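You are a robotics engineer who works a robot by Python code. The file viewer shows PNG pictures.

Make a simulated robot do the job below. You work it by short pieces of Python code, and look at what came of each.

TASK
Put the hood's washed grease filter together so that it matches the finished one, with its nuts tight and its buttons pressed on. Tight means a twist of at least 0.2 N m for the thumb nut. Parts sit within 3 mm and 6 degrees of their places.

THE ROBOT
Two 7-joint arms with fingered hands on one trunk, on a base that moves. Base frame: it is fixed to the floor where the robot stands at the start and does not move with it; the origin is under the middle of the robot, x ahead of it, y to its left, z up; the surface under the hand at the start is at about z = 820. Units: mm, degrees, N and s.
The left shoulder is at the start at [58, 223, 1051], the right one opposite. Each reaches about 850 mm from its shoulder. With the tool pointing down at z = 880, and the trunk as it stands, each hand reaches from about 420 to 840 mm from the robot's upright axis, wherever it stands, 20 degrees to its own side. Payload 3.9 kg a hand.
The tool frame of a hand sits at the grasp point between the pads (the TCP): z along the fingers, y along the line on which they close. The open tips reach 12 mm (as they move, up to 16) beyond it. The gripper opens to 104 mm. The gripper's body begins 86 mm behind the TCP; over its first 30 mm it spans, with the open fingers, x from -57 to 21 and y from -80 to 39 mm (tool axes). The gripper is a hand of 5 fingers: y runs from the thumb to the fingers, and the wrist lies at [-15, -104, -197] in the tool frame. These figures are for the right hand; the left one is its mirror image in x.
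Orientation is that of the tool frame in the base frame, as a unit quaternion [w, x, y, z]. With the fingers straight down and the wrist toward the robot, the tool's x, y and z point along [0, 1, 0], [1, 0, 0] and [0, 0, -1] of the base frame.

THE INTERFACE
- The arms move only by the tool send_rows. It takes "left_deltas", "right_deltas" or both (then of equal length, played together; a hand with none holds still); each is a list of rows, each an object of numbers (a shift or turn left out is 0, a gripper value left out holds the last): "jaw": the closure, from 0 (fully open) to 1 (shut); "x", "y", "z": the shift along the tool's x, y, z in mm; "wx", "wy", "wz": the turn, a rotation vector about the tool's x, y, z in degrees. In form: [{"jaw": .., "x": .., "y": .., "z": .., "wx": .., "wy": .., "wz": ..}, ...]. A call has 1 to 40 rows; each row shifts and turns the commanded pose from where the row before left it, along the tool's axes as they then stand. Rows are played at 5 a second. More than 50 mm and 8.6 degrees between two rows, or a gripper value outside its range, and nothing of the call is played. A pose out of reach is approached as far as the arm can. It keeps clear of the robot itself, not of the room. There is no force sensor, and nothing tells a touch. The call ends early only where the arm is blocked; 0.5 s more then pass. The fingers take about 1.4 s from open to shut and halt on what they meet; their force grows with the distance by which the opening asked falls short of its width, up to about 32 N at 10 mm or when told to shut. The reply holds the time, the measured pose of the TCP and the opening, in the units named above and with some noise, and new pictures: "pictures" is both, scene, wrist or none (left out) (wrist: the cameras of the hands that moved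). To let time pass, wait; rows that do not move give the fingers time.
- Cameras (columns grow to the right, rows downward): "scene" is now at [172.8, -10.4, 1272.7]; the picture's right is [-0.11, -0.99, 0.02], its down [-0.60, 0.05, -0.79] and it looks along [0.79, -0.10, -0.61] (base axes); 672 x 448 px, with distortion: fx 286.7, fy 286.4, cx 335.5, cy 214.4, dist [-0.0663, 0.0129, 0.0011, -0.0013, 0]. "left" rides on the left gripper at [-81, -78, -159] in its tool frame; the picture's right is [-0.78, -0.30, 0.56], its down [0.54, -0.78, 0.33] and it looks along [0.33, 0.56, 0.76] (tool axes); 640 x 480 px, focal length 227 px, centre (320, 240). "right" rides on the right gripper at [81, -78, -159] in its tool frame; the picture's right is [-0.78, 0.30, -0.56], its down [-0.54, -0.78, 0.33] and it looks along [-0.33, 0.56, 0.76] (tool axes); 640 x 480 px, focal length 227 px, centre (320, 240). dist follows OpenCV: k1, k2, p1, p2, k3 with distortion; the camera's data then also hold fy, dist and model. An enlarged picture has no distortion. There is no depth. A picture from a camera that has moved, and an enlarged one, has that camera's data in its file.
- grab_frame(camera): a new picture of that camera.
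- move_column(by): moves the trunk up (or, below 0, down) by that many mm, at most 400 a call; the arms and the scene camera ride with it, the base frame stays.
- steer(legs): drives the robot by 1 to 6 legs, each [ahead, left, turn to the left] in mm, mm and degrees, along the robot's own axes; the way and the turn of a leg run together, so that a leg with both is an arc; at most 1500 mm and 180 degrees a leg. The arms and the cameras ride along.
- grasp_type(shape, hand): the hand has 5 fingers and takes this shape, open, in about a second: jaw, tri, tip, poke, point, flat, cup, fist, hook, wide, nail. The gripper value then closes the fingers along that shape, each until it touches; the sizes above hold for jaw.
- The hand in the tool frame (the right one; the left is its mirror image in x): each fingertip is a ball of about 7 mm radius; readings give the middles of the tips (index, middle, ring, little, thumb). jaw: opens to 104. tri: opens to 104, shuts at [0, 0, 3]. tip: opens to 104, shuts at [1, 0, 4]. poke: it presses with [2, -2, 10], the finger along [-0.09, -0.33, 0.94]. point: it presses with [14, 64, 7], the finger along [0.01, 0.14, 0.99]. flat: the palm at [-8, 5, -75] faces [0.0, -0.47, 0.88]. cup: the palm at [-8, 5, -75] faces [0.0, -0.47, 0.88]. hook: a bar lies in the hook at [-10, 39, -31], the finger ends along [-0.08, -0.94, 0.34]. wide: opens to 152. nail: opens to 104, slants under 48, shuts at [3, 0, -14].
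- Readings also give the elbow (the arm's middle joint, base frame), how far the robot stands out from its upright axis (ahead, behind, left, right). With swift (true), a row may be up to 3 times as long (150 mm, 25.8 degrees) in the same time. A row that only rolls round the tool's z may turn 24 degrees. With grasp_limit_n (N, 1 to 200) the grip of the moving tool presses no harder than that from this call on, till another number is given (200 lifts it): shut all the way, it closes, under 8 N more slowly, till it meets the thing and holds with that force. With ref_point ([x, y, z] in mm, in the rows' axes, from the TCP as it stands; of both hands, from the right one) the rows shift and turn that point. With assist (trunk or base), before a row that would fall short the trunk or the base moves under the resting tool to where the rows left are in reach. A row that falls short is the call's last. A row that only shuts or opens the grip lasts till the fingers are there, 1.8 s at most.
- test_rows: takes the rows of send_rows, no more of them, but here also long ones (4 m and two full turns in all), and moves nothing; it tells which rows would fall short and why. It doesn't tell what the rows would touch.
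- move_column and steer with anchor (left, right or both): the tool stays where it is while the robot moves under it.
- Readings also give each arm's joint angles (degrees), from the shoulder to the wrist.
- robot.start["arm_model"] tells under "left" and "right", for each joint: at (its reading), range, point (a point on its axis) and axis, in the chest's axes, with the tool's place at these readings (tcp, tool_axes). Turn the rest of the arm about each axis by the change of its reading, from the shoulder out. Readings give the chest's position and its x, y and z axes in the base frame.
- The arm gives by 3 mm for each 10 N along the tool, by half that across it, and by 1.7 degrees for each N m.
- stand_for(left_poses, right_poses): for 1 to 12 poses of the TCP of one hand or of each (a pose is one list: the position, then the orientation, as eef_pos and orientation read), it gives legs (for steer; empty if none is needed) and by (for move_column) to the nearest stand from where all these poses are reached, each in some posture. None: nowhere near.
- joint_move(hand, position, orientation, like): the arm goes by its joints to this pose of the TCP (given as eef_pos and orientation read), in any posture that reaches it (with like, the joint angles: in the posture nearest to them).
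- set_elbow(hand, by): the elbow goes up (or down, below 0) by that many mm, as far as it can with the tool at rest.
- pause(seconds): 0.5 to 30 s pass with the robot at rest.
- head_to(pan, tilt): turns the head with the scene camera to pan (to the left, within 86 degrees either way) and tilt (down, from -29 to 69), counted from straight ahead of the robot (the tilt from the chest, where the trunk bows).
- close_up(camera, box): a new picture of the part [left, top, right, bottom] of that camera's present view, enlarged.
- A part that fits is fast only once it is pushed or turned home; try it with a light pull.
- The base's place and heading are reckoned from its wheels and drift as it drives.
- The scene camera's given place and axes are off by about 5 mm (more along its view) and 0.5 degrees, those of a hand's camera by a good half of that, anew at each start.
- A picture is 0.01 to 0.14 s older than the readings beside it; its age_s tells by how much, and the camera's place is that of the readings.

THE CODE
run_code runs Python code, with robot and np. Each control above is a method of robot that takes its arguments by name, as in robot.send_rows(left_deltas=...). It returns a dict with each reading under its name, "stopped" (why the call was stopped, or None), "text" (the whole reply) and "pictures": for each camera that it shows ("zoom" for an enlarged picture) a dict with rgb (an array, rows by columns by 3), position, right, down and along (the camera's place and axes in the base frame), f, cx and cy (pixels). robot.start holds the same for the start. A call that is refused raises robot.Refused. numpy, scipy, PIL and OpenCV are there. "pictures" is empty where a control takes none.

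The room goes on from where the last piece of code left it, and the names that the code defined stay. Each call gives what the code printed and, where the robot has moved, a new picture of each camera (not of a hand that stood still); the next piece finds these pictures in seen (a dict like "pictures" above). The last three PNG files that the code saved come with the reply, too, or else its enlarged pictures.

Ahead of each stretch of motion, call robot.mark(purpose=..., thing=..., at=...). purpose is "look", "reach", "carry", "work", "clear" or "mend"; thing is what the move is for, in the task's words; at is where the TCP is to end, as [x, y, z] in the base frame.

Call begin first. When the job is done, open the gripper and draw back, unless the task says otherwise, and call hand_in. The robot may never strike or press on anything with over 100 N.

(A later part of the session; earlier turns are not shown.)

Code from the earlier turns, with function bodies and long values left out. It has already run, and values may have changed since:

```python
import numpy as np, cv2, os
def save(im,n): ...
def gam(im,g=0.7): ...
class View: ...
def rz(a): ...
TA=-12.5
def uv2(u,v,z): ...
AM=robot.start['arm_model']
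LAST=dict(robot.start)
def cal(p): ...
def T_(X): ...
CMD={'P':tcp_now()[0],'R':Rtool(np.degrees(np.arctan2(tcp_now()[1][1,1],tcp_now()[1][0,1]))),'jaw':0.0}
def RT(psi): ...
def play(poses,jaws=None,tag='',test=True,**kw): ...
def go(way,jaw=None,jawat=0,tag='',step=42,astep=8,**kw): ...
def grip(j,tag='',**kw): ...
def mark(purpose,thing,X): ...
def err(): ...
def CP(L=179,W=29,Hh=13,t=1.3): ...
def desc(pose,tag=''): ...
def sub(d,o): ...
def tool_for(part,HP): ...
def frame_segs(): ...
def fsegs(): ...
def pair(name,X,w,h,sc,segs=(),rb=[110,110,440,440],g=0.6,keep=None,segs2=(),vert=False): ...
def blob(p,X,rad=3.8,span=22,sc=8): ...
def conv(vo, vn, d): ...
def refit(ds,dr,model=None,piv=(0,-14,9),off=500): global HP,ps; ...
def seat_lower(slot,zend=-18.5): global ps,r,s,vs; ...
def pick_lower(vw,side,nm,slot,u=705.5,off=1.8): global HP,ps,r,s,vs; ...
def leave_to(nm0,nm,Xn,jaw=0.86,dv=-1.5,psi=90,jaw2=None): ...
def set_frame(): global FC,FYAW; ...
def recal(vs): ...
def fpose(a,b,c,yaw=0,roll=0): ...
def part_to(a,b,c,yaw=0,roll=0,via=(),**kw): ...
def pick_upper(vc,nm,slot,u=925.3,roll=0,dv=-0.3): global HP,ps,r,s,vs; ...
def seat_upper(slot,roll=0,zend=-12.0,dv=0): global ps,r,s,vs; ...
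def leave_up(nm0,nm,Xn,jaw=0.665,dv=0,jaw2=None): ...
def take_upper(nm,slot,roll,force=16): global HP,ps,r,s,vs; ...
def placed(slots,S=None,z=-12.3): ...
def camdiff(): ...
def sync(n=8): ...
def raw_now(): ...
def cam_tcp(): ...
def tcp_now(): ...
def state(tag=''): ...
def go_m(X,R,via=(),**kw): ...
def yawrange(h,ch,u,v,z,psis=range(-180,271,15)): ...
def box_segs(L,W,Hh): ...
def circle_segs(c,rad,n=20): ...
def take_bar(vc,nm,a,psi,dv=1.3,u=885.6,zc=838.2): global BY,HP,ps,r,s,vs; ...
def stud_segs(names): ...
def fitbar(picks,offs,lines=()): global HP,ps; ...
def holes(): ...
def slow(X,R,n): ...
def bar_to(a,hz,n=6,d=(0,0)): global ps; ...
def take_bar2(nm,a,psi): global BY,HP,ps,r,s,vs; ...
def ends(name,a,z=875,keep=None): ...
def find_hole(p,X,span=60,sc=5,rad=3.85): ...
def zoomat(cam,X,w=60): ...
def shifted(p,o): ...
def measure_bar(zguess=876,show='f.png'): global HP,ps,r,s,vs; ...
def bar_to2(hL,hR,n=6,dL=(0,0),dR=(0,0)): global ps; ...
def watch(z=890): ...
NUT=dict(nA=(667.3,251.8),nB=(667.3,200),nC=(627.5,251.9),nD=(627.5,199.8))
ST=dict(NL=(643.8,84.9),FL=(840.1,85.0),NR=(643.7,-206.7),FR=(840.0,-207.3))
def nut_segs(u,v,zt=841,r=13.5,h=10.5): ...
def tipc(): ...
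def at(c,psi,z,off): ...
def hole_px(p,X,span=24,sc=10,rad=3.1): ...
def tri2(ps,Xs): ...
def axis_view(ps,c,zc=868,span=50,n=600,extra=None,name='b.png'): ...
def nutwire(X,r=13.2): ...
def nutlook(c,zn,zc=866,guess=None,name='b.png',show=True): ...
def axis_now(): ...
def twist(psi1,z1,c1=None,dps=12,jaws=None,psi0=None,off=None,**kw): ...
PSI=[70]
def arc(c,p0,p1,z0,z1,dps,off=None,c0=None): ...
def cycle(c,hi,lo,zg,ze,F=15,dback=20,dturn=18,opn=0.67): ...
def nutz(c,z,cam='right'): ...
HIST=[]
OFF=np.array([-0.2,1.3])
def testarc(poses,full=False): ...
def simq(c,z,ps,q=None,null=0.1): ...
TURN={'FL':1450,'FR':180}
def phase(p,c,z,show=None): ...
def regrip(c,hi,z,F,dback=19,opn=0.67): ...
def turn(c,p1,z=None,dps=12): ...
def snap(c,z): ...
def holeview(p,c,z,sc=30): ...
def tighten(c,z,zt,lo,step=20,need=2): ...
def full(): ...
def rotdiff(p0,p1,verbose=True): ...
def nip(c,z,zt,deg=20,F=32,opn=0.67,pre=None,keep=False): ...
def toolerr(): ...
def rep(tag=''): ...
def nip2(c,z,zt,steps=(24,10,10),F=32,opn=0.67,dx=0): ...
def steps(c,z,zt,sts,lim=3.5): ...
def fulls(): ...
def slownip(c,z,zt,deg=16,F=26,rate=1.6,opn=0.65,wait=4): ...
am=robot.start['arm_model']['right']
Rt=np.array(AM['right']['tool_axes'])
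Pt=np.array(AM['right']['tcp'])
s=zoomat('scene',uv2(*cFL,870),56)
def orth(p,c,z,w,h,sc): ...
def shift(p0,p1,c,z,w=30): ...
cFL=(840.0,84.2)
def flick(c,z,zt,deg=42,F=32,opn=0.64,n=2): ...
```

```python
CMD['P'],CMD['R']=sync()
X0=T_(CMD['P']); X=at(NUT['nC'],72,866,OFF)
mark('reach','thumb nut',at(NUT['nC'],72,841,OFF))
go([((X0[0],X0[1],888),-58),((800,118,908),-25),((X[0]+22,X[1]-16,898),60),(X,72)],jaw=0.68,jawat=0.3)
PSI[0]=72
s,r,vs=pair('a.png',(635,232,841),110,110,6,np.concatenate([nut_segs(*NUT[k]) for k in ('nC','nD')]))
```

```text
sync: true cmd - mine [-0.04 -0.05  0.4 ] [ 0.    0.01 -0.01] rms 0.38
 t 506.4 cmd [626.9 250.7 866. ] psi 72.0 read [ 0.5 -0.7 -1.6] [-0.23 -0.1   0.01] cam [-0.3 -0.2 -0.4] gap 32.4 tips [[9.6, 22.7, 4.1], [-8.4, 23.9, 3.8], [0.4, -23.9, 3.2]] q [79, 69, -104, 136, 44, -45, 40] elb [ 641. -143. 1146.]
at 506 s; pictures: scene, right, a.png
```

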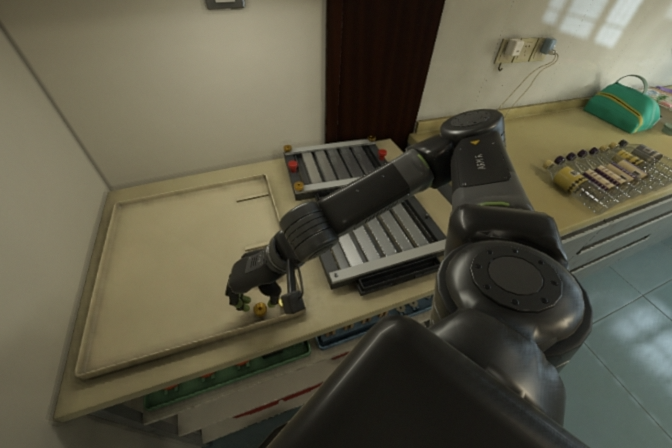

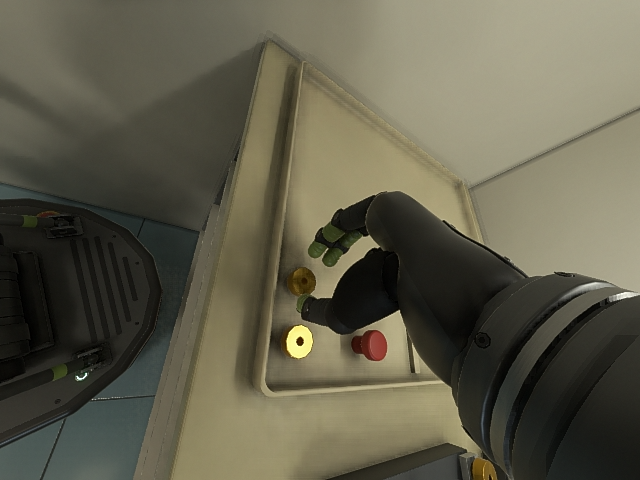

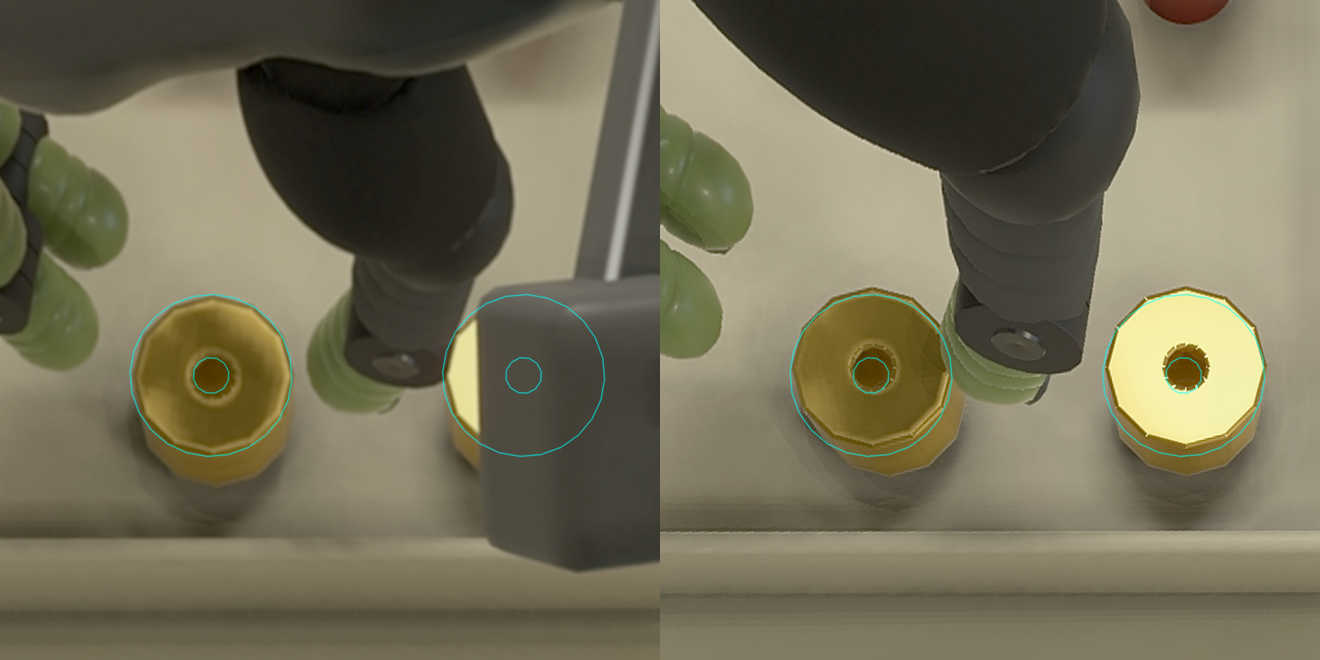

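```python
X=np.array(at(NUT['nC'],72,841.0,OFF))+[0.5,0,0]
slow(X,RT(72),4)
P,R=raw_now(); assert T_(P)[2]<843.5
grip(0.87,grasp_limit_n=12); print(tipc())
assert 17<LAST['right_finger_gap']<25
mark('carry','thumb nut',at(ST['NL'],85,874,OFF))
Y=at(ST['NL'],85,887,OFF)
go([((X[0],X[1],862),72),((630,222,893),74),((Y[0]-2,Y[1]+22,900),84),(Y,85)],step=34); PSI[0]=85
print([l for l in LAST['text'].split('\n') if 'allow' in l])
s,r,Xh=nutlook(ST['NL'],887,868)
```

```text
t 507.5 cmd [627.4 250.7 841. ] psi 72.0 read [-0.2 -0.3 -1.6] [-0.23  0.01 -0.24] cam [0.7 0.1 0.7] gap 32.4 tips [[9.6, 22.7, 4.1], [-8.4, 23.9, 3.8], [0.4, -23.9, 3.2]] q [75, 67, -105, 134, 39, -43, 41] elb [ 642. -139. 1132.]
 t 508.8 cmd [627.4 250.7 841. ] psi 72.0 read [-0.3 -0.4 -1.8] [-0.11  0.01 -0.24] cam [0.6 0.1 0.4] gap 20.1 tips [[9.0, 15.7, 3.9], [-9.7, 15.3, 4.5], [0.0, -17.4, 1.0]] q [75, 67, -105, 134, 39, -43, 41] elb [ 642. -139. 1132.]
(array([-0.02659457,  0.38079611]), np.float64(17.78081599501957), np.float64(3.1333333333333333))
 t 510.7 cmd [643.5  83.6 887. ] psi 85.0 read [-0.1  0.4  0.9] [ 0.11  0.01 -0.22] cam [ 2.1  0.1 -0.8] gap 20.3 tips [[9.0, 15.7, 3.9], [-9.7, 15.3, 4.5], [0.0, -17.4, 1.0]] q [84, 104, -104, 132, 100, -42, -40] elb [ 485. -253. 1178.]
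["right joints allow a turn about the tool's z of: [30.0, -190.0]"]
holes [([644.3, 84.6, 887.0], 30.8), ([644.1, 84.6, 887.0], 90.7)] -> [644.18  84.61 887.03] in tool [-0.16  0.89 -0.  ]
at 511 s; pictures: scene, right, b.png
```

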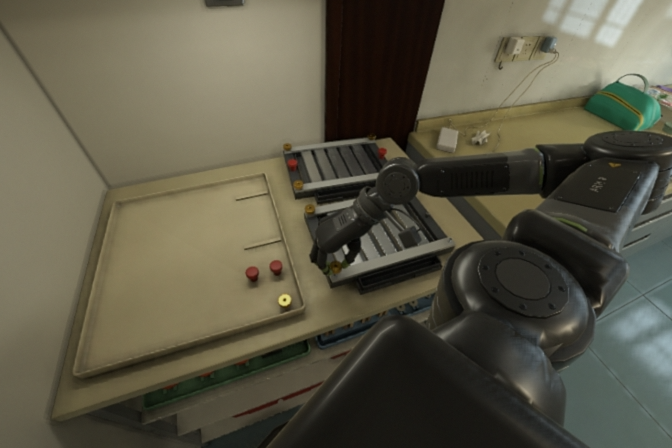

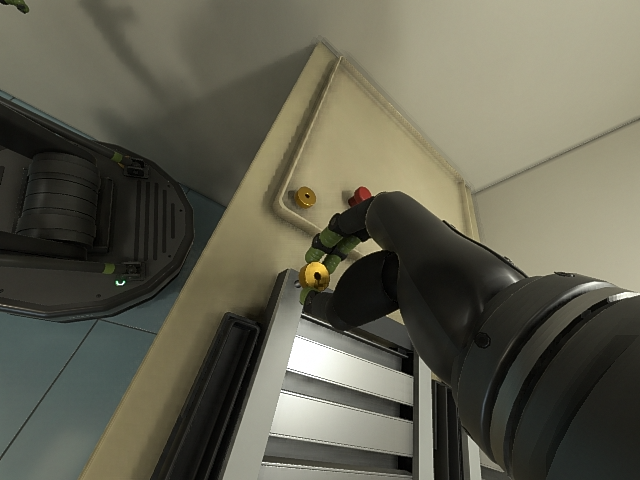

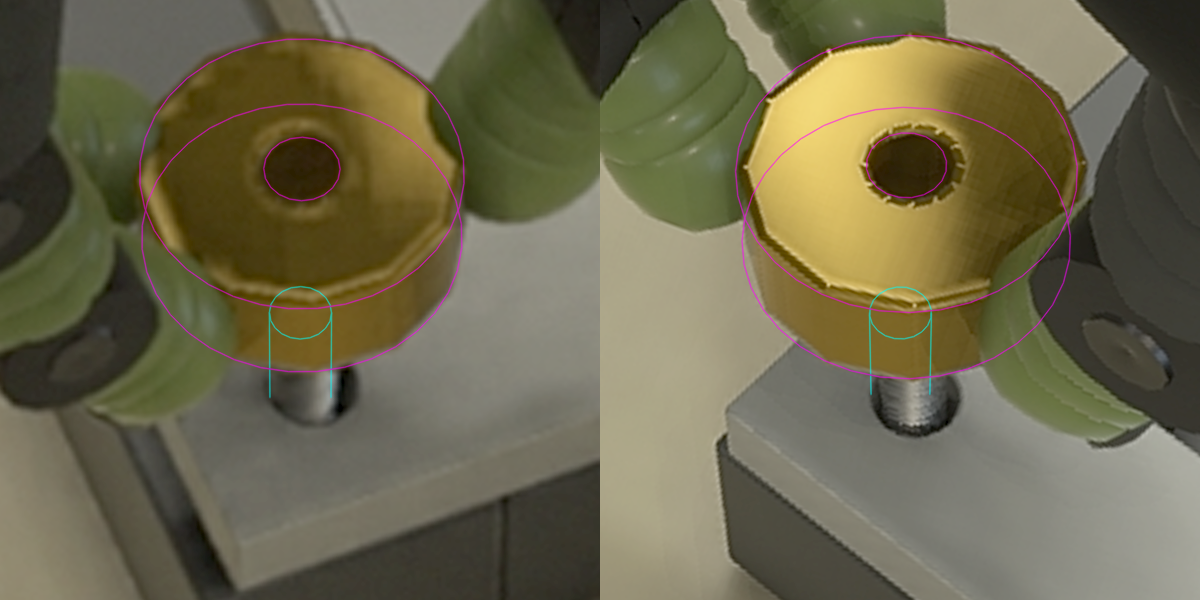

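```python
a0=axis_now(); cNL=a0[:2]+[-0.2,-0.2]; print(cNL)
ps=[(rz(TA)@np.array(at(cNL,85,zz,OFF)),RT(85)) for zz in (884.5,882)]+arc(cNL,85,66,882,877,6)
play(ps); PSI[0]=66
s,r,Xh=nutlook(ST['NL'],877,866)
```

```text
[643.6  84.7]
 t 512.4 cmd [642.9  83.6 877. ] psi 66.0 read [ 1.1 -0.5  0.3] [ 0.57 -0.06 -0.12] cam [1.2 0.6 1. ] gap 18.3 tips [[9.0, 15.2, 3.4], [-8.9, 14.8, 4.1], [-0.3, -16.8, 1.7]] q [85, 106, -110, 138, 75, -34, -6] elb [ 468. -257. 1180.]
holes [([644.4, 83.8, 877.0], 32.9), ([644.6, 84.0, 877.0], 86.7)] -> [644.24  83.89 877.41] in tool [-0.64  0.59 -0.12]
at 512 s; pictures: scene, right, b.png
```

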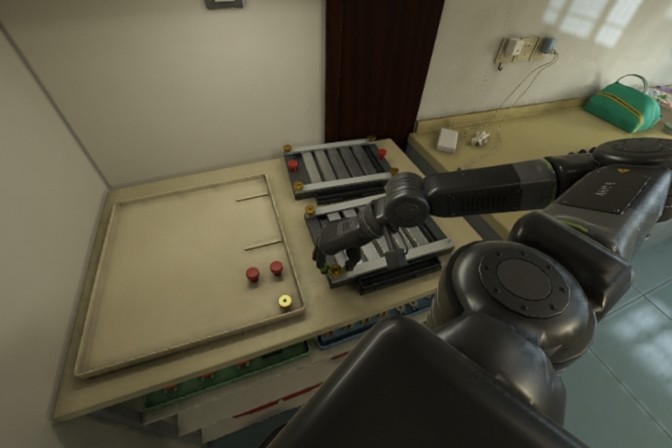

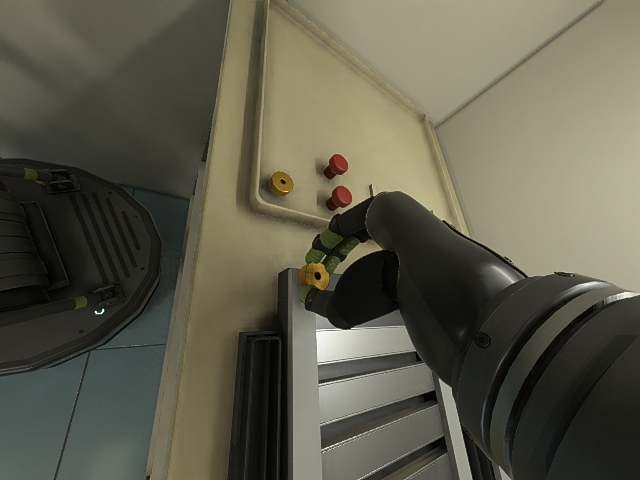

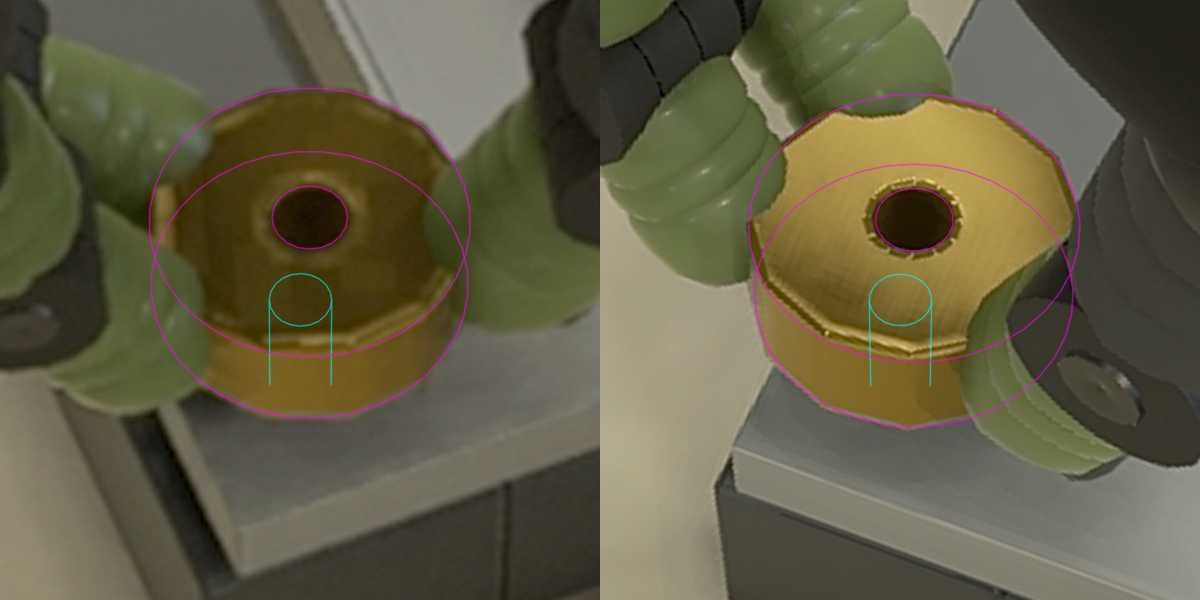

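```python
cNL=(643.6,84.4)
mark('work','thumb nut',at(cNL,66,872,OFF))
play([(rz(TA)@np.array(at(cNL,66,zz,OFF)),RT(66)) for zz in (875,873.4)],tag=None)
H3=[]; z=873.6; TURN['NL']=0
for i in range(2):
    cycle(cNL,258,64,z-1.5,z-2.3,F=12,dback=20,dturn=17); TURN['NL']+=194; z-=194/360
    r,Y=nutz(cNL,z); s=zoomat('scene',uv2(*cNL,870),56); H3.append((s,r)); print(Y.round(2)); rep()
    CMD['P'],CMD['R']=sync()
axis_view([h[0] for h in H3]+[h[1] for h in H3],ST['NL'],862,n=480,name='a.png')
```

```text
t 520.4 cmd [642.9  83.3 871.3] psi 64.0 read [-0.6 -0.8  0.2] [ 0.11 -0.01  0.07] cam [ 1.5  0.7 -0.6] gap 19.8 tips [[9.4, 16.8, 4.5], [-9.3, 17.3, 2.2], [-0.3, -16.5, 3.2]] q [79, 106, -105, 138, 72, -32, -1] elb [ 471. -258. 1183.]
[643.6   84.4  874.21]
    psi 64 tool shift [-0.4  0.2  0.2] lag -0.03 tips [9.4, 16.8] [-9.3, 17.3] [-0.3, -16.5]
sync: true cmd - mine [ 0.58 -0.43  0.1 ] [-0.    0.   -0.01] rms 0.49
 t 527.3 cmd [642.9  83.3 870.8] psi 64.0 read [ 0.4 -0.7 -0.1] [ 0.47  0.06 -0.4 ] cam [ 1.5  0.1 -0.3] gap 21.2 tips [[9.4, 16.8, 4.5], [-9.7, 16.8, 2.8], [0.6, -16.7, 1.9]] q [83, 107, -108, 139, 72, -33, -2] elb [ 464. -260. 1175.]
[643.59  84.42 873.97]
    psi 64 tool shift [-1.   0.1  0.2] lag -0.41 tips [9.4, 16.8] [-9.7, 16.8] [0.6, -16.7]
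sync: true cmd - mine [ 0.45 -0.32 -0.53] [ 0.01  0.   -0.02] rms 0.46
at 527 s; pictures: scene, right, a.png
```

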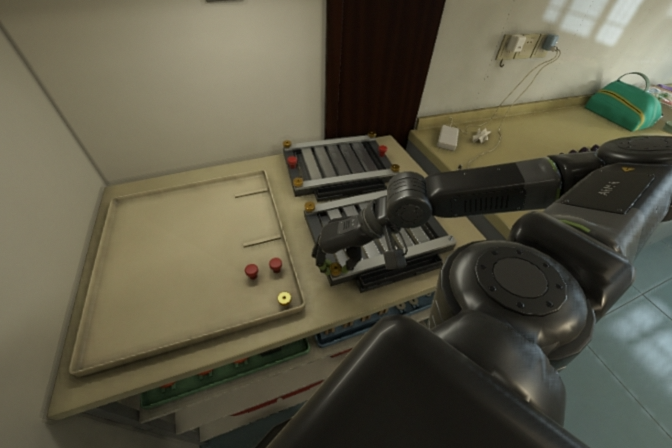

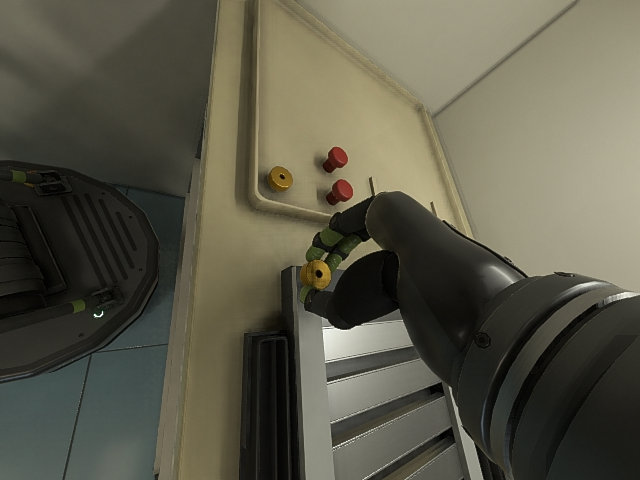

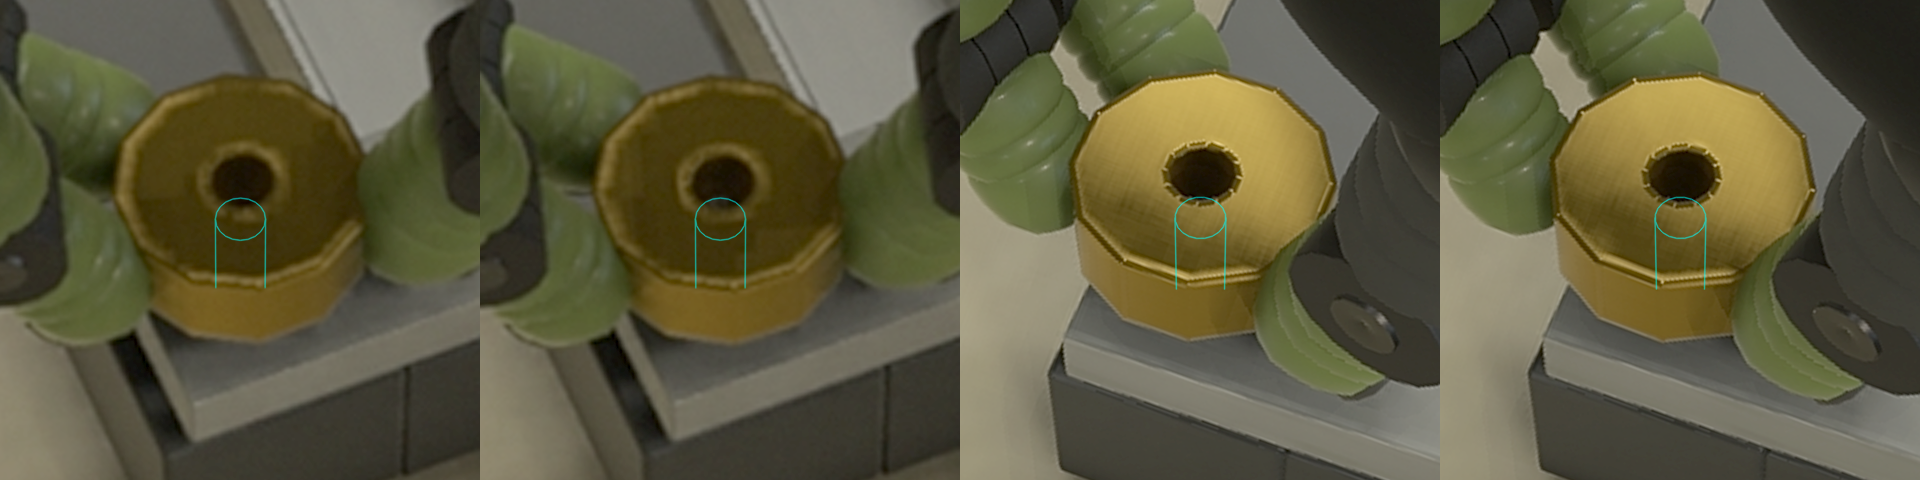

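```python
cNL=(644.0,84.1)
for i in range(5):
    mark('work','thumb nut',at(cNL,64,z-2,OFF))
    cycle(cNL,258,64,z-1.3,z-1.85,F=12,dback=20,dturn=17); TURN['NL']+=194; z-=194/360
    r,Y=nutz(cNL,z); s=zoomat('scene',uv2(*cNL,870),56); H3.append((s,r)); print(Y.round(2),round(z,2)); rep()
    CMD['P'],CMD['R']=sync()
    if np.hypot(*toolerr()[0][:2])>3.5: break
axis_view([h[0] for h in H3[-5:]],ST['NL'],862,n=390,name='a.png')
save(np.hstack([holeview(h[1],cNL,870) for h in H3[-5:]]),'b.png')
```

```text
t 534.4 cmd [643.3  83.  870.7] psi 64.0 read [-0.6  1.4 -0.4] [ 0.34 -0.04 -0.04] cam [-0.2  1.3 -0.8] gap 18.1 tips [[9.4, 16.8, 4.5], [-8.8, 16.8, 4.3], [-0.4, -17.5, 2.4]] q [82, 107, -106, 139, 73, -34, -2] elb [ 466. -256. 1174.]
[643.97  84.19 873.18] 871.98
    psi 64 tool shift [0.9 1.  0.6] lag 0.03 tips [9.4, 16.8] [-8.8, 16.8] [-0.4, -17.5]
sync: true cmd - mine [ 0.17  0.04 -0.06] [-0.    0.02 -0.01] rms 0.47
 t 541.6 cmd [643.3  83.  870.1] psi 64.0 read [-0.1  1.4  0.1] [ 0.31 -0.27 -0.14] cam [0.7 1.8 0.1] gap 18.0 tips [[9.4, 16.8, 4.5], [-7.5, 17.3, 4.3], [0.2, -16.9, 3.2]] q [86, 108, -108, 140, 74, -36, -3] elb [ 460. -260. 1162.]
[643.9   84.38 872.31] 871.44
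    psi 64 tool shift [ 0.4  1.6 -0.1] lag -0.13 tips [9.4, 16.8] [-7.5, 17.3] [0.2, -16.9]
sync: true cmd - mine [ 0.2  -0.06  0.17] [ 0.01 -0.01 -0.02] rms 0.43
 t 548.7 cmd [643.3  83.  869.6] psi 64.0 read [ 0.6 -0.6  0.2] [ 0.23 -0.03 -0.14] cam [ 1.5 -0.6  0.1] gap 20.6 tips [[9.4, 16.8, 4.5], [-8.9, 17.1, 4.1], [1.1, -17.3, 1.6]] q [92, 109, -113, 139, 74, -37, -4] elb [ 462. -261. 1156.]
[644.05  83.98 872.14] 870.91
    psi 64 tool shift [-1.2 -0.1 -0.1] lag -0.05 tips [9.4, 16.8] [-8.9, 17.1] [1.1, -17.3]
sync: true cmd - mine [ 0.3  -0.07 -0.2 ] [ 0.   -0.01 -0.02] rms 0.39
 t 555.8 cmd [643.3  83.  869.1] psi 64.0 read [ 0.4 -1.4 -0.9] [ 0.21 -0.14 -0.29] cam [2.9 0.8 0. ] gap 19.3 tips [[9.4, 16.8, 4.5], [-8.6, 16.2, 3.9], [0.9, -16.7, 2.6]] q [81, 108, -104, 140, 74, -34, -2] elb [ 465. -257. 1168.]
[644.09  83.85 870.96] 870.37
    psi 64 tool shift [-1.6  0.5  0.4] lag -0.24 tips [9.4, 16.8] [-8.6, 16.2] [0.9, -16.7]
sync: true cmd - mine [ 0.2  -0.24 -0.1 ] [-0.03  0.01 -0.02] rms 0.39
 t 563.1 cmd [643.3  83.  868.5] psi 64.0 read [-0.   0.3  0.2] [ 0.23 -0.03 -0.29] cam [ 0.8  0.5 -0.5] gap 19.9 tips [[9.4, 15.6, 4.4], [-10.3, 16.4, 3.9], [-0.3, -16.7, 2.1]] q [79, 108, -102, 140, 74, -34, -2] elb [ 464. -259. 1174.]
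[644.05  83.96 870.76] 869.83
    psi 64 tool shift [-0.2  0.5  0.2] lag -0.29 tips [9.4, 15.6] [-10.3, 16.4] [-0.3, -16.7]
sync: true cmd - mine [-0.17 -0.04 -0.19] [ 0.02 -0.02 -0.02] rms 0.45
at 563 s; pictures: scene, a.png, b.png
```

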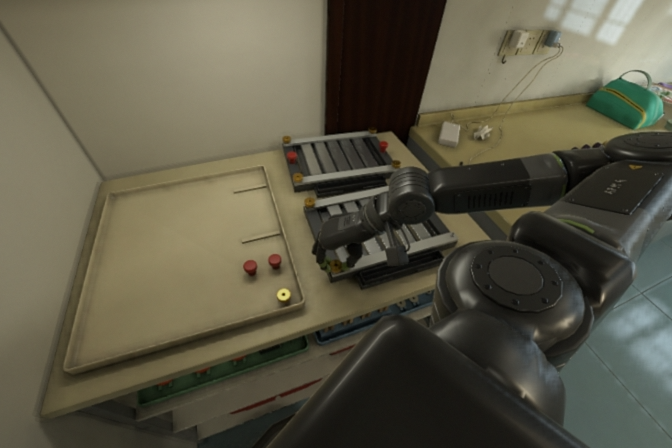

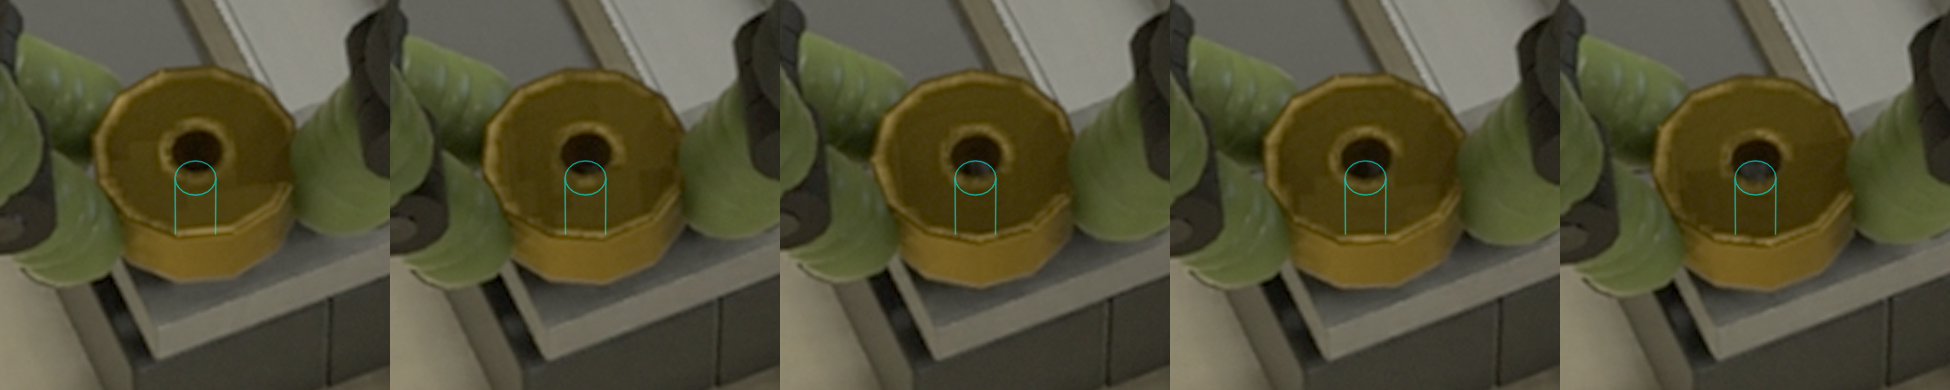

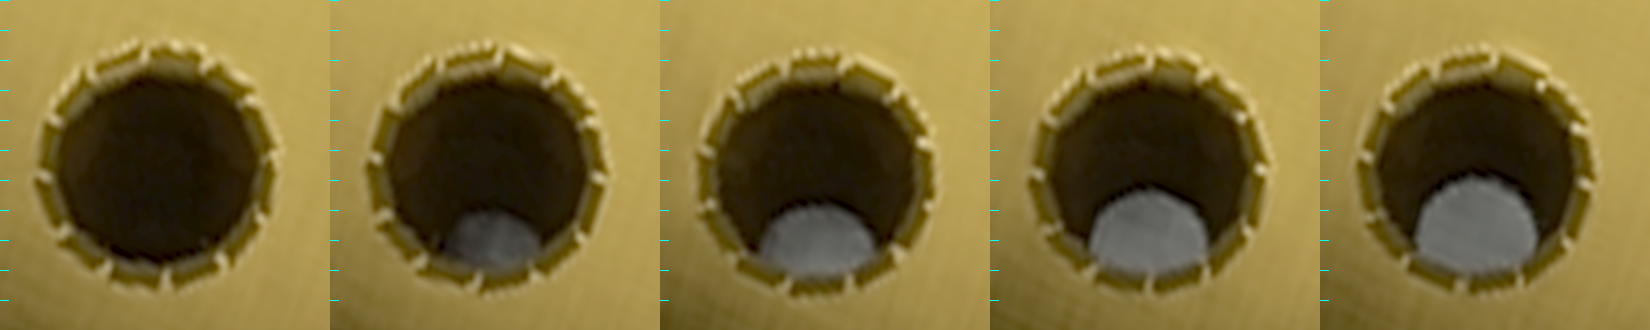

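```python
mark('clear','thumb nut',at(cNL,64,892,OFF))
grip(0.68,tag=None)
X0=T_(CMD['P']); X=at(NUT['nD'],64,864,OFF)
mark('reach','thumb nut',at(NUT['nD'],64,841,OFF))
go([((X0[0],X0[1]+1,890),64),((636,140,897),64),((X[0],X[1]-4,884),64),(X,64)],step=30)
s,r,vs=pair('a.png',(627,196,841),100,100,6,np.concatenate([nut_segs(*NUT[k]) for k in ('nD',)]))
```

```text
right hand would fall short: row 4, 5 (row 4: joint 4 at its end (1 is at the shoulder); short by 33.0 mm and 0.0 degrees; the last pose is in reach with the trunk moved by 50.0 mm; with assist the robot looks for a place from which the rows are in reach)
right fingertips at the last pose, as now bent (base frame): [[663.0, 83.0, 860.0], [677.0, 72.0, 860.0], [670.0, 37.0, 920.0], [679.0, 29.0, 927.0], [639.0, 39.0, 862.0]]
Traceback (most recent call last):
  File "code159", line 5, in <module>
    go([((X0[0],X0[1]+1,890),64),((636,140,897),64),((X[0],X[1]-4,884),64),(X,64)],step=30)
    ~~^^^^^^^^^^^^^^^^^^^^^^^^^^^^^^^^^^^^^^^^^^^^^^^^^^^^^^^^^^^^^^^^^^^^^^^^^^^^^^^^^^^^^
  File "code27", line 52, in go
    return play(ps,js,tag,**kw)
  File "code27", line 39, in play
    if 'would fall short' in t['text']: print(t['text']); raise RuntimeError('would fall short')
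                                                          ^^^^^^^^^^^^^^^^^^^^^^^^^^^^^^^^^^^^^^
RuntimeError: would fall short
at 565 s; pictures: scene, right
```

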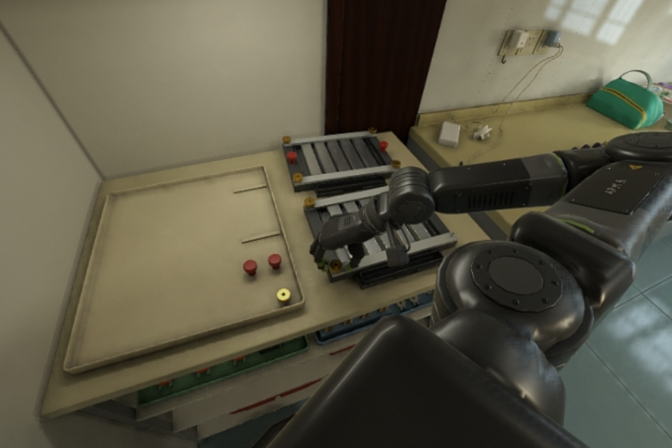

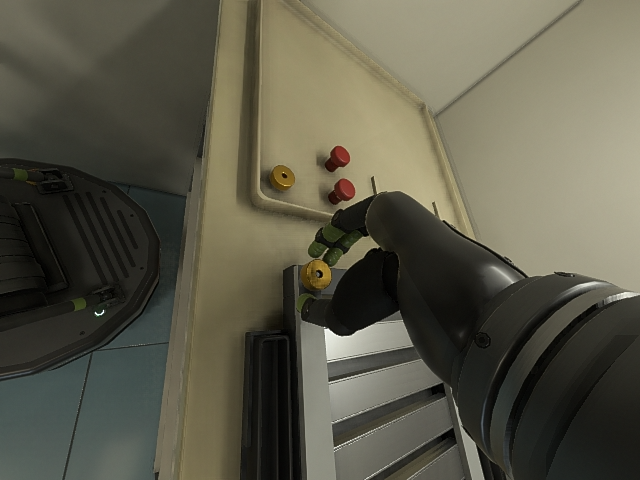

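```python
X=at(NUT['nD'],110,864,OFF)
mark('reach','thumb nut',at(NUT['nD'],110,841,OFF))
go([((X0[0],X0[1]+1,889),76),((638,140,897),98),((X[0],X[1]-4,884),108),(X,110)],step=30); PSI[0]=110
s,r,vs=pair('a.png',(627,196,841),100,100,6,np.concatenate([nut_segs(*NUT[k]) for k in ('nD',)]))
```

```text
t 566.7 cmd [627.8 198.5 864. ] psi 110.0 read [ 0.6  0.5 -0.8] [-0.36  0.01 -0.16] cam [ 1.   1.1 -0. ] gap 33.9 tips [[9.4, 23.7, 4.4], [-9.1, 24.3, 3.6], [0.3, -24.8, 2.8]] q [76, 77, -95, 127, 99, -46, -42] elb [ 611. -174. 1139.]
at 567 s; pictures: scene, right, a.png
```

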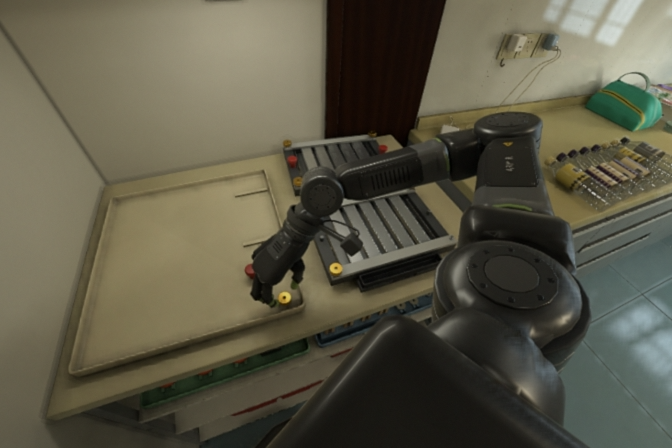

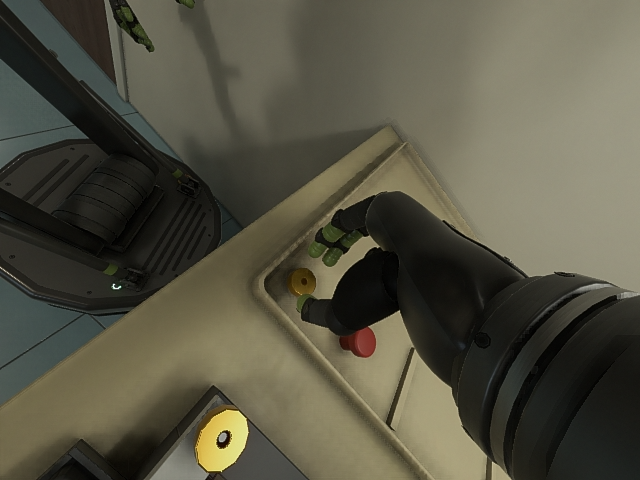

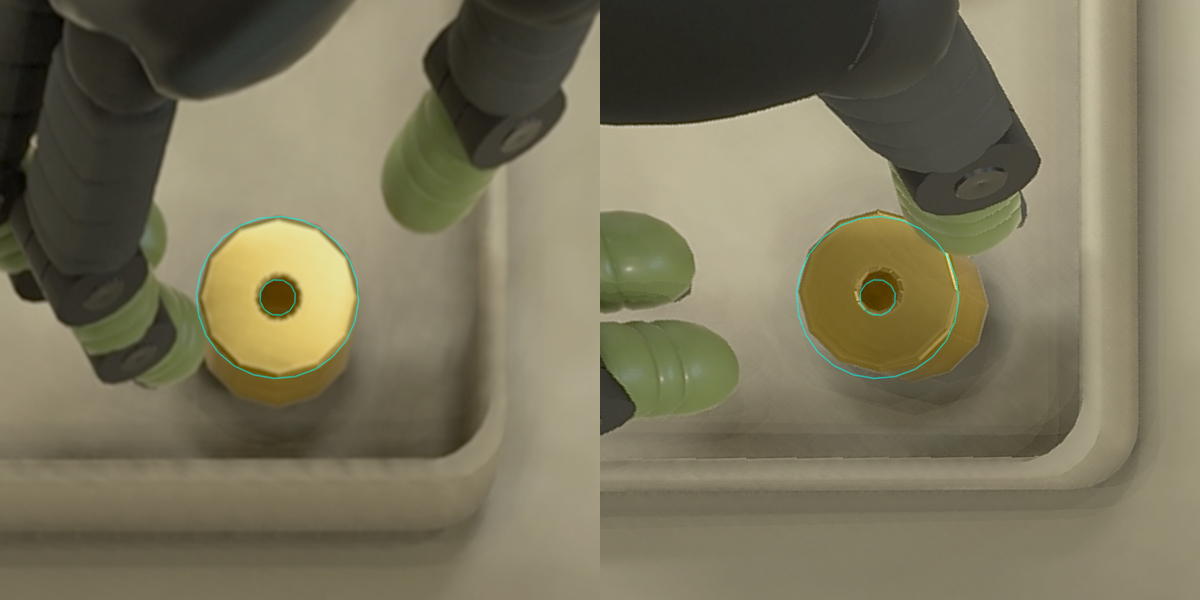

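```python
CMD['P'],CMD['R']=sync()
X=np.array(at(NUT['nD'],110,840.6,OFF))+[0,-0.2,0]
slow(X,RT(110),4)
P,R=raw_now(); assert T_(P)[2]<843.3
grip(0.87,grasp_limit_n=12); print(tipc())
assert 17<LAST['right_finger_gap']<25
cNR=(643.7,-207.2)
mark('carry','thumb nut',at(cNR,165,874,OFF))
Y=at(cNR,165,888,OFF)
go([((X[0],X[1],864),110),((632,160,902),114),((Y[0],Y[1]+34,905),160),(Y,165)],step=40); PSI[0]=165
print([l for l in LAST['text'].split('\n') if 'allow' in l])
s,r,Xh=nutlook(ST['NR'],888,868)
```

```text
sync: true cmd - mine [ 0.06  0.17 -0.12] [-0.    0.01 -0.01] rms 0.37
 t 567.9 cmd [627.8 198.3 840.6] psi 110.0 read [-2.2  0.2 -1. ] [-0.36  0.01 -0.28] cam [-1.8  0.5  0.2] gap 31.1 tips [[9.4, 23.7, 4.4], [-9.1, 24.3, 3.6], [-0.2, -24.1, 3.1]] q [74, 76, -96, 126, 97, -43, -43] elb [ 615. -175. 1133.]
 t 569.2 cmd [627.8 198.3 840.6] psi 110.0 read [-0.  -1.4 -1.1] [-0.25  0.05 -0.28] cam [ 0.1 -1.2 -0.5] gap 19.5 tips [[9.6, 14.5, 3.9], [-9.3, 17.0, 4.5], [-0.3, -17.3, 2.9]] q [74, 76, -96, 125, 97, -43, -43] elb [ 616. -176. 1132.]
(array([-1.850815  ,  0.62383863]), np.float64(17.990803717866243), np.float64(3.766666666666667))
 t 572.4 cmd [ 644.9 -207.7  888. ] psi 165.0 read [ 0.7 -1.8 -1. ] [ 0.16 -0.    0.02] cam [ 0.1 -4.7 -2.1] gap 18.8 tips [[9.6, 14.5, 3.9], [-9.3, 17.0, 4.5], [-0.3, -17.3, 2.9]] q [75, 106, -95, 91, 111, -102, -155] elb [ 473. -256. 1194.]
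["right joints allow a turn about the tool's z of: [200.0, -30.0]"]
holes [([644.5, -208.0, 888.0], 32.7), ([645.5, -209.3, 888.0], 44.6)] -> [ 645.11 -208.75  887.08] in tool [-1.8   0.61 -0.45]
at 572 s; pictures: scene, right, b.png
```

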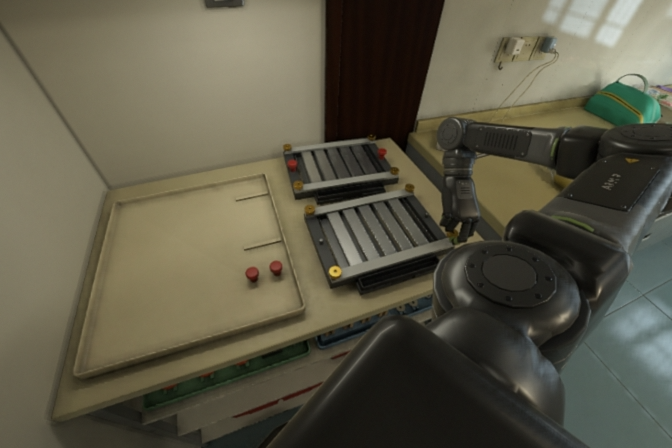

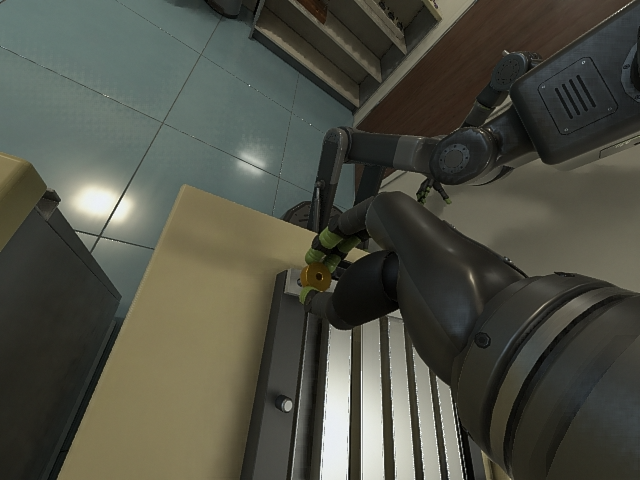

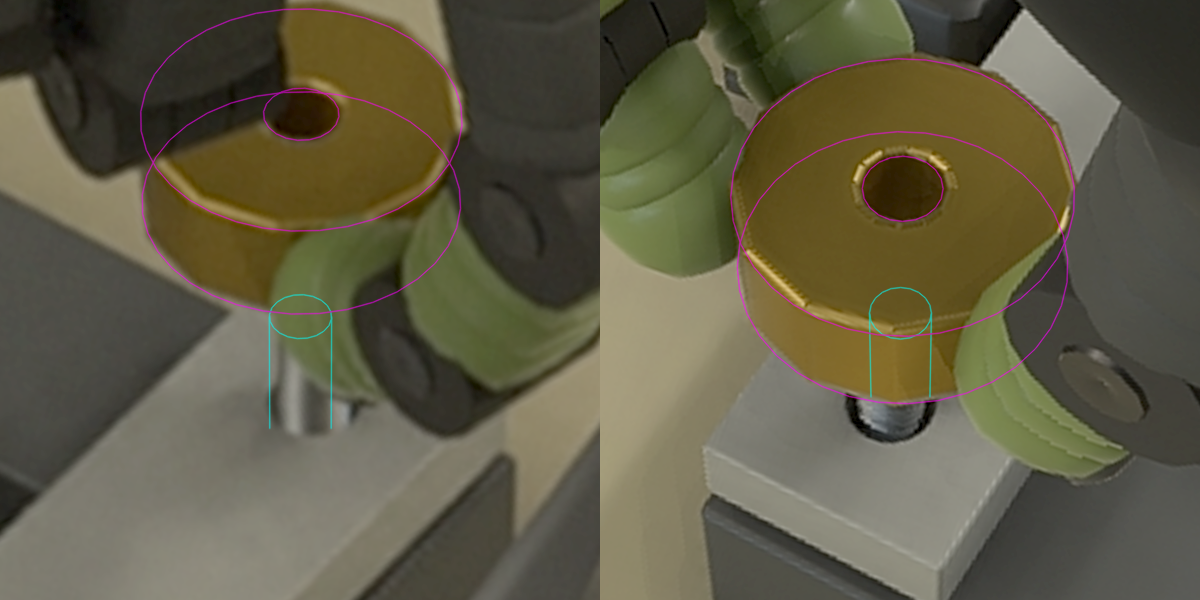

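```python
X=T_(CMD['P'])+[-1.1,-0.5,0]
play([(rz(TA)@(X-[0,0,k]),RT(165)) for k in (2,4.5,6)])
s,r,Xh=nutlook(ST['NR'],882,866)
```

```text
t 573.5 cmd [ 643.8 -208.2  882. ] psi 165.0 read [-0.5  0.3  0. ] [ 0.    0.   -0.08] cam [ 0.2 -0.9  0.1] gap 18.8 tips [[9.6, 14.5, 3.9], [-9.3, 17.0, 4.5], [0.8, -17.6, 3.4]] q [75, 106, -96, 91, 111, -100, -155] elb [ 474. -257. 1196.]
holes [([643.7, -207.8, 882.0], 33.3), ([643.4, -206.6, 882.0], 47.7)] -> [ 643.48 -207.14  882.66] in tool [-1.1   0.58 -0.64]
at 573 s; pictures: scene, right, b.png
```

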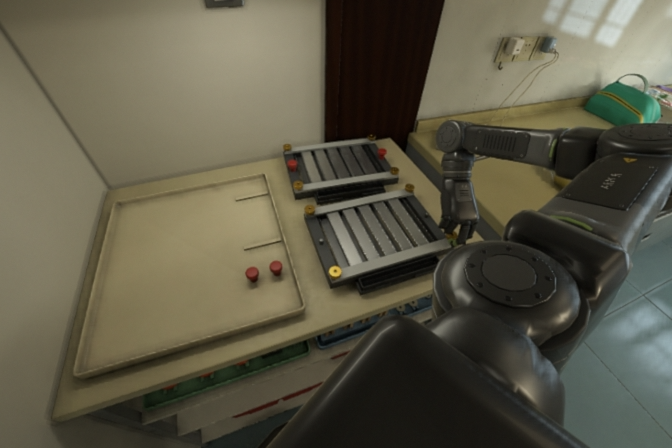

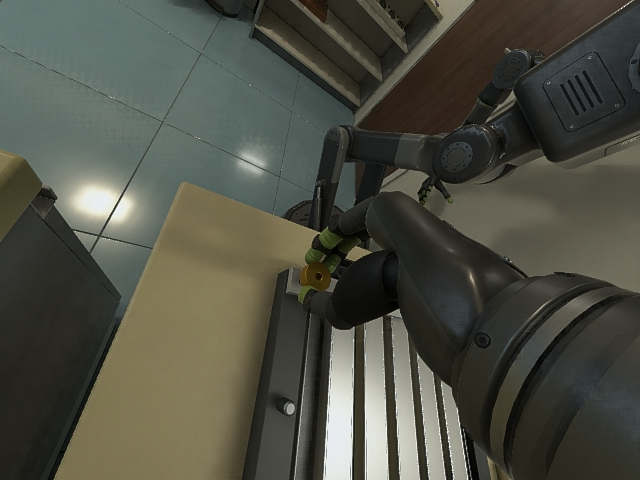

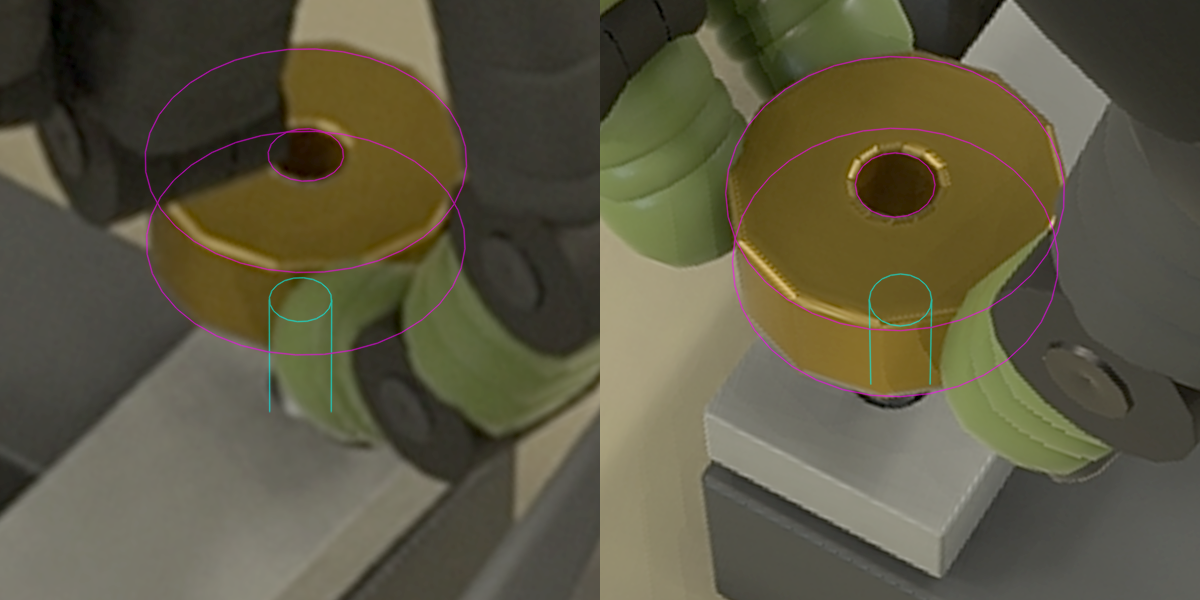

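```python
OFF=np.array([-1.1,0.7])
a0=axis_now(); cNR=a0[:2]+[-0.1,-0.4]; print(cNR)
play(arc(cNR,165,145,882,877,6,c0=a0[:2])); PSI[0]=145
s,r,Xh=nutlook(ST['NR'],877.5,866)
```

```text
[ 643.31249264 -207.38595818]
 t 574.7 cmd [ 643.3 -208.7  877. ] psi 145.0 read [-1.1 -1.1  0.2] [ 0.16 -0.03  0.06] cam [ 0.  -3.2  0.7] gap 17.2 tips [[8.7, 12.2, 3.5], [-9.7, 13.5, 2.3], [0.9, -14.0, 2.1]] q [75, 108, -98, 87, 120, -95, -144] elb [ 462. -263. 1199.]
holes [([650.4, -199.5, 877.5], 14.5), ([642.4, -207.4, 877.5], 41.4)] -> [ 646.55 -202.76  875.26] in tool [-8.62  1.39  2.17]
at 575 s; pictures: scene, right, b.png
```

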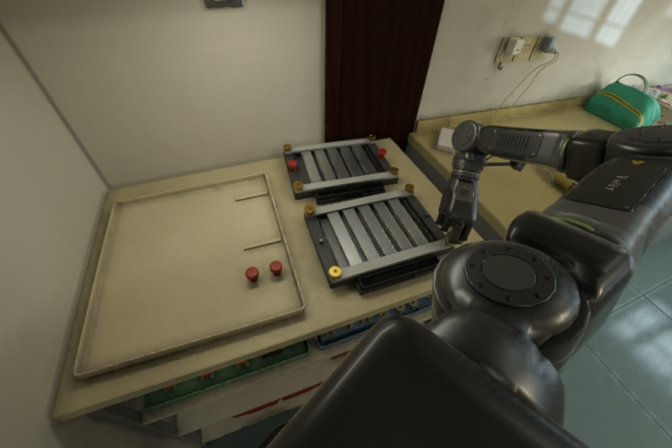

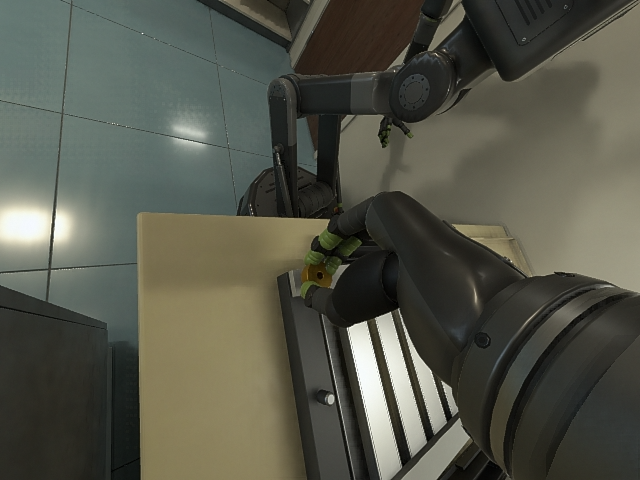

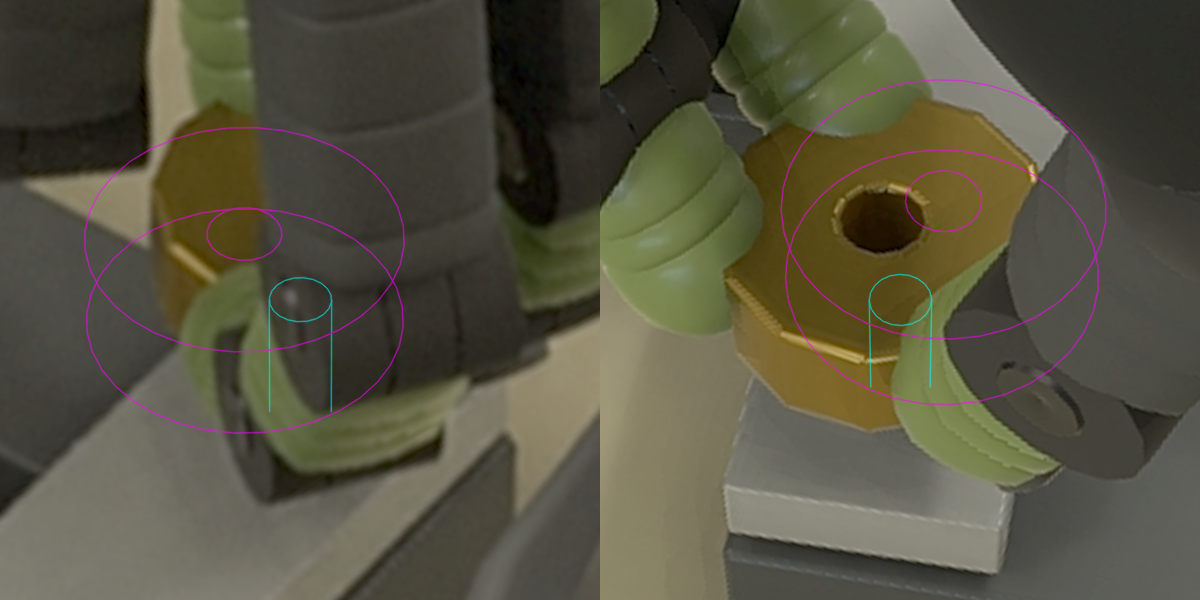

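```python
a0=axis_now(); OFF=np.array([-0.2,1.3]); a0=axis_now(); cNR=(643.7,-207.4)
mark('work','thumb nut',at(cNR,10,872,OFF))
ps=arc(a0[:2],145,128,877,872.9,7,c0=a0[:2])+arc(cNR,128,10,872.9,872.2,14,c0=a0[:2])
play(ps); PSI[0]=10; TURN['NR']=118
print([l for l in LAST['text'].split('\n') if 'allow' in l])
s,r,Xh=nutlook(ST['NR'],873.3,866); H4=[(s,r)]
t=testarc(arc(cNR,10,-30,872.2,872.2,10))
```

```text
t 577.5 cmd [ 642.4 -207.4  872.2] psi 10.0 read [-0.7  0.3  0.3] [ 0.1  -0.06 -0.25] cam [1.1 0.4 0.2] gap 16.1 tips [[9.0, 12.1, 4.4], [-8.3, 14.2, 3.2], [0.9, -13.2, 2.5]] q [52, 134, -106, 120, 144, -2, -50] elb [ 350. -241. 1306.]
["right joints allow a turn about the tool's z of: [40.0, -180.0]"]
holes [([642.8, -207.6, 873.3], 42.7), ([644.0, -208.6, 873.3], 41.6)] -> [ 644.32 -209.1   871.78] in tool [-2.13  1.52  0.53]
['every row is in reach']
at 577 s; pictures: scene, right, b.png
```

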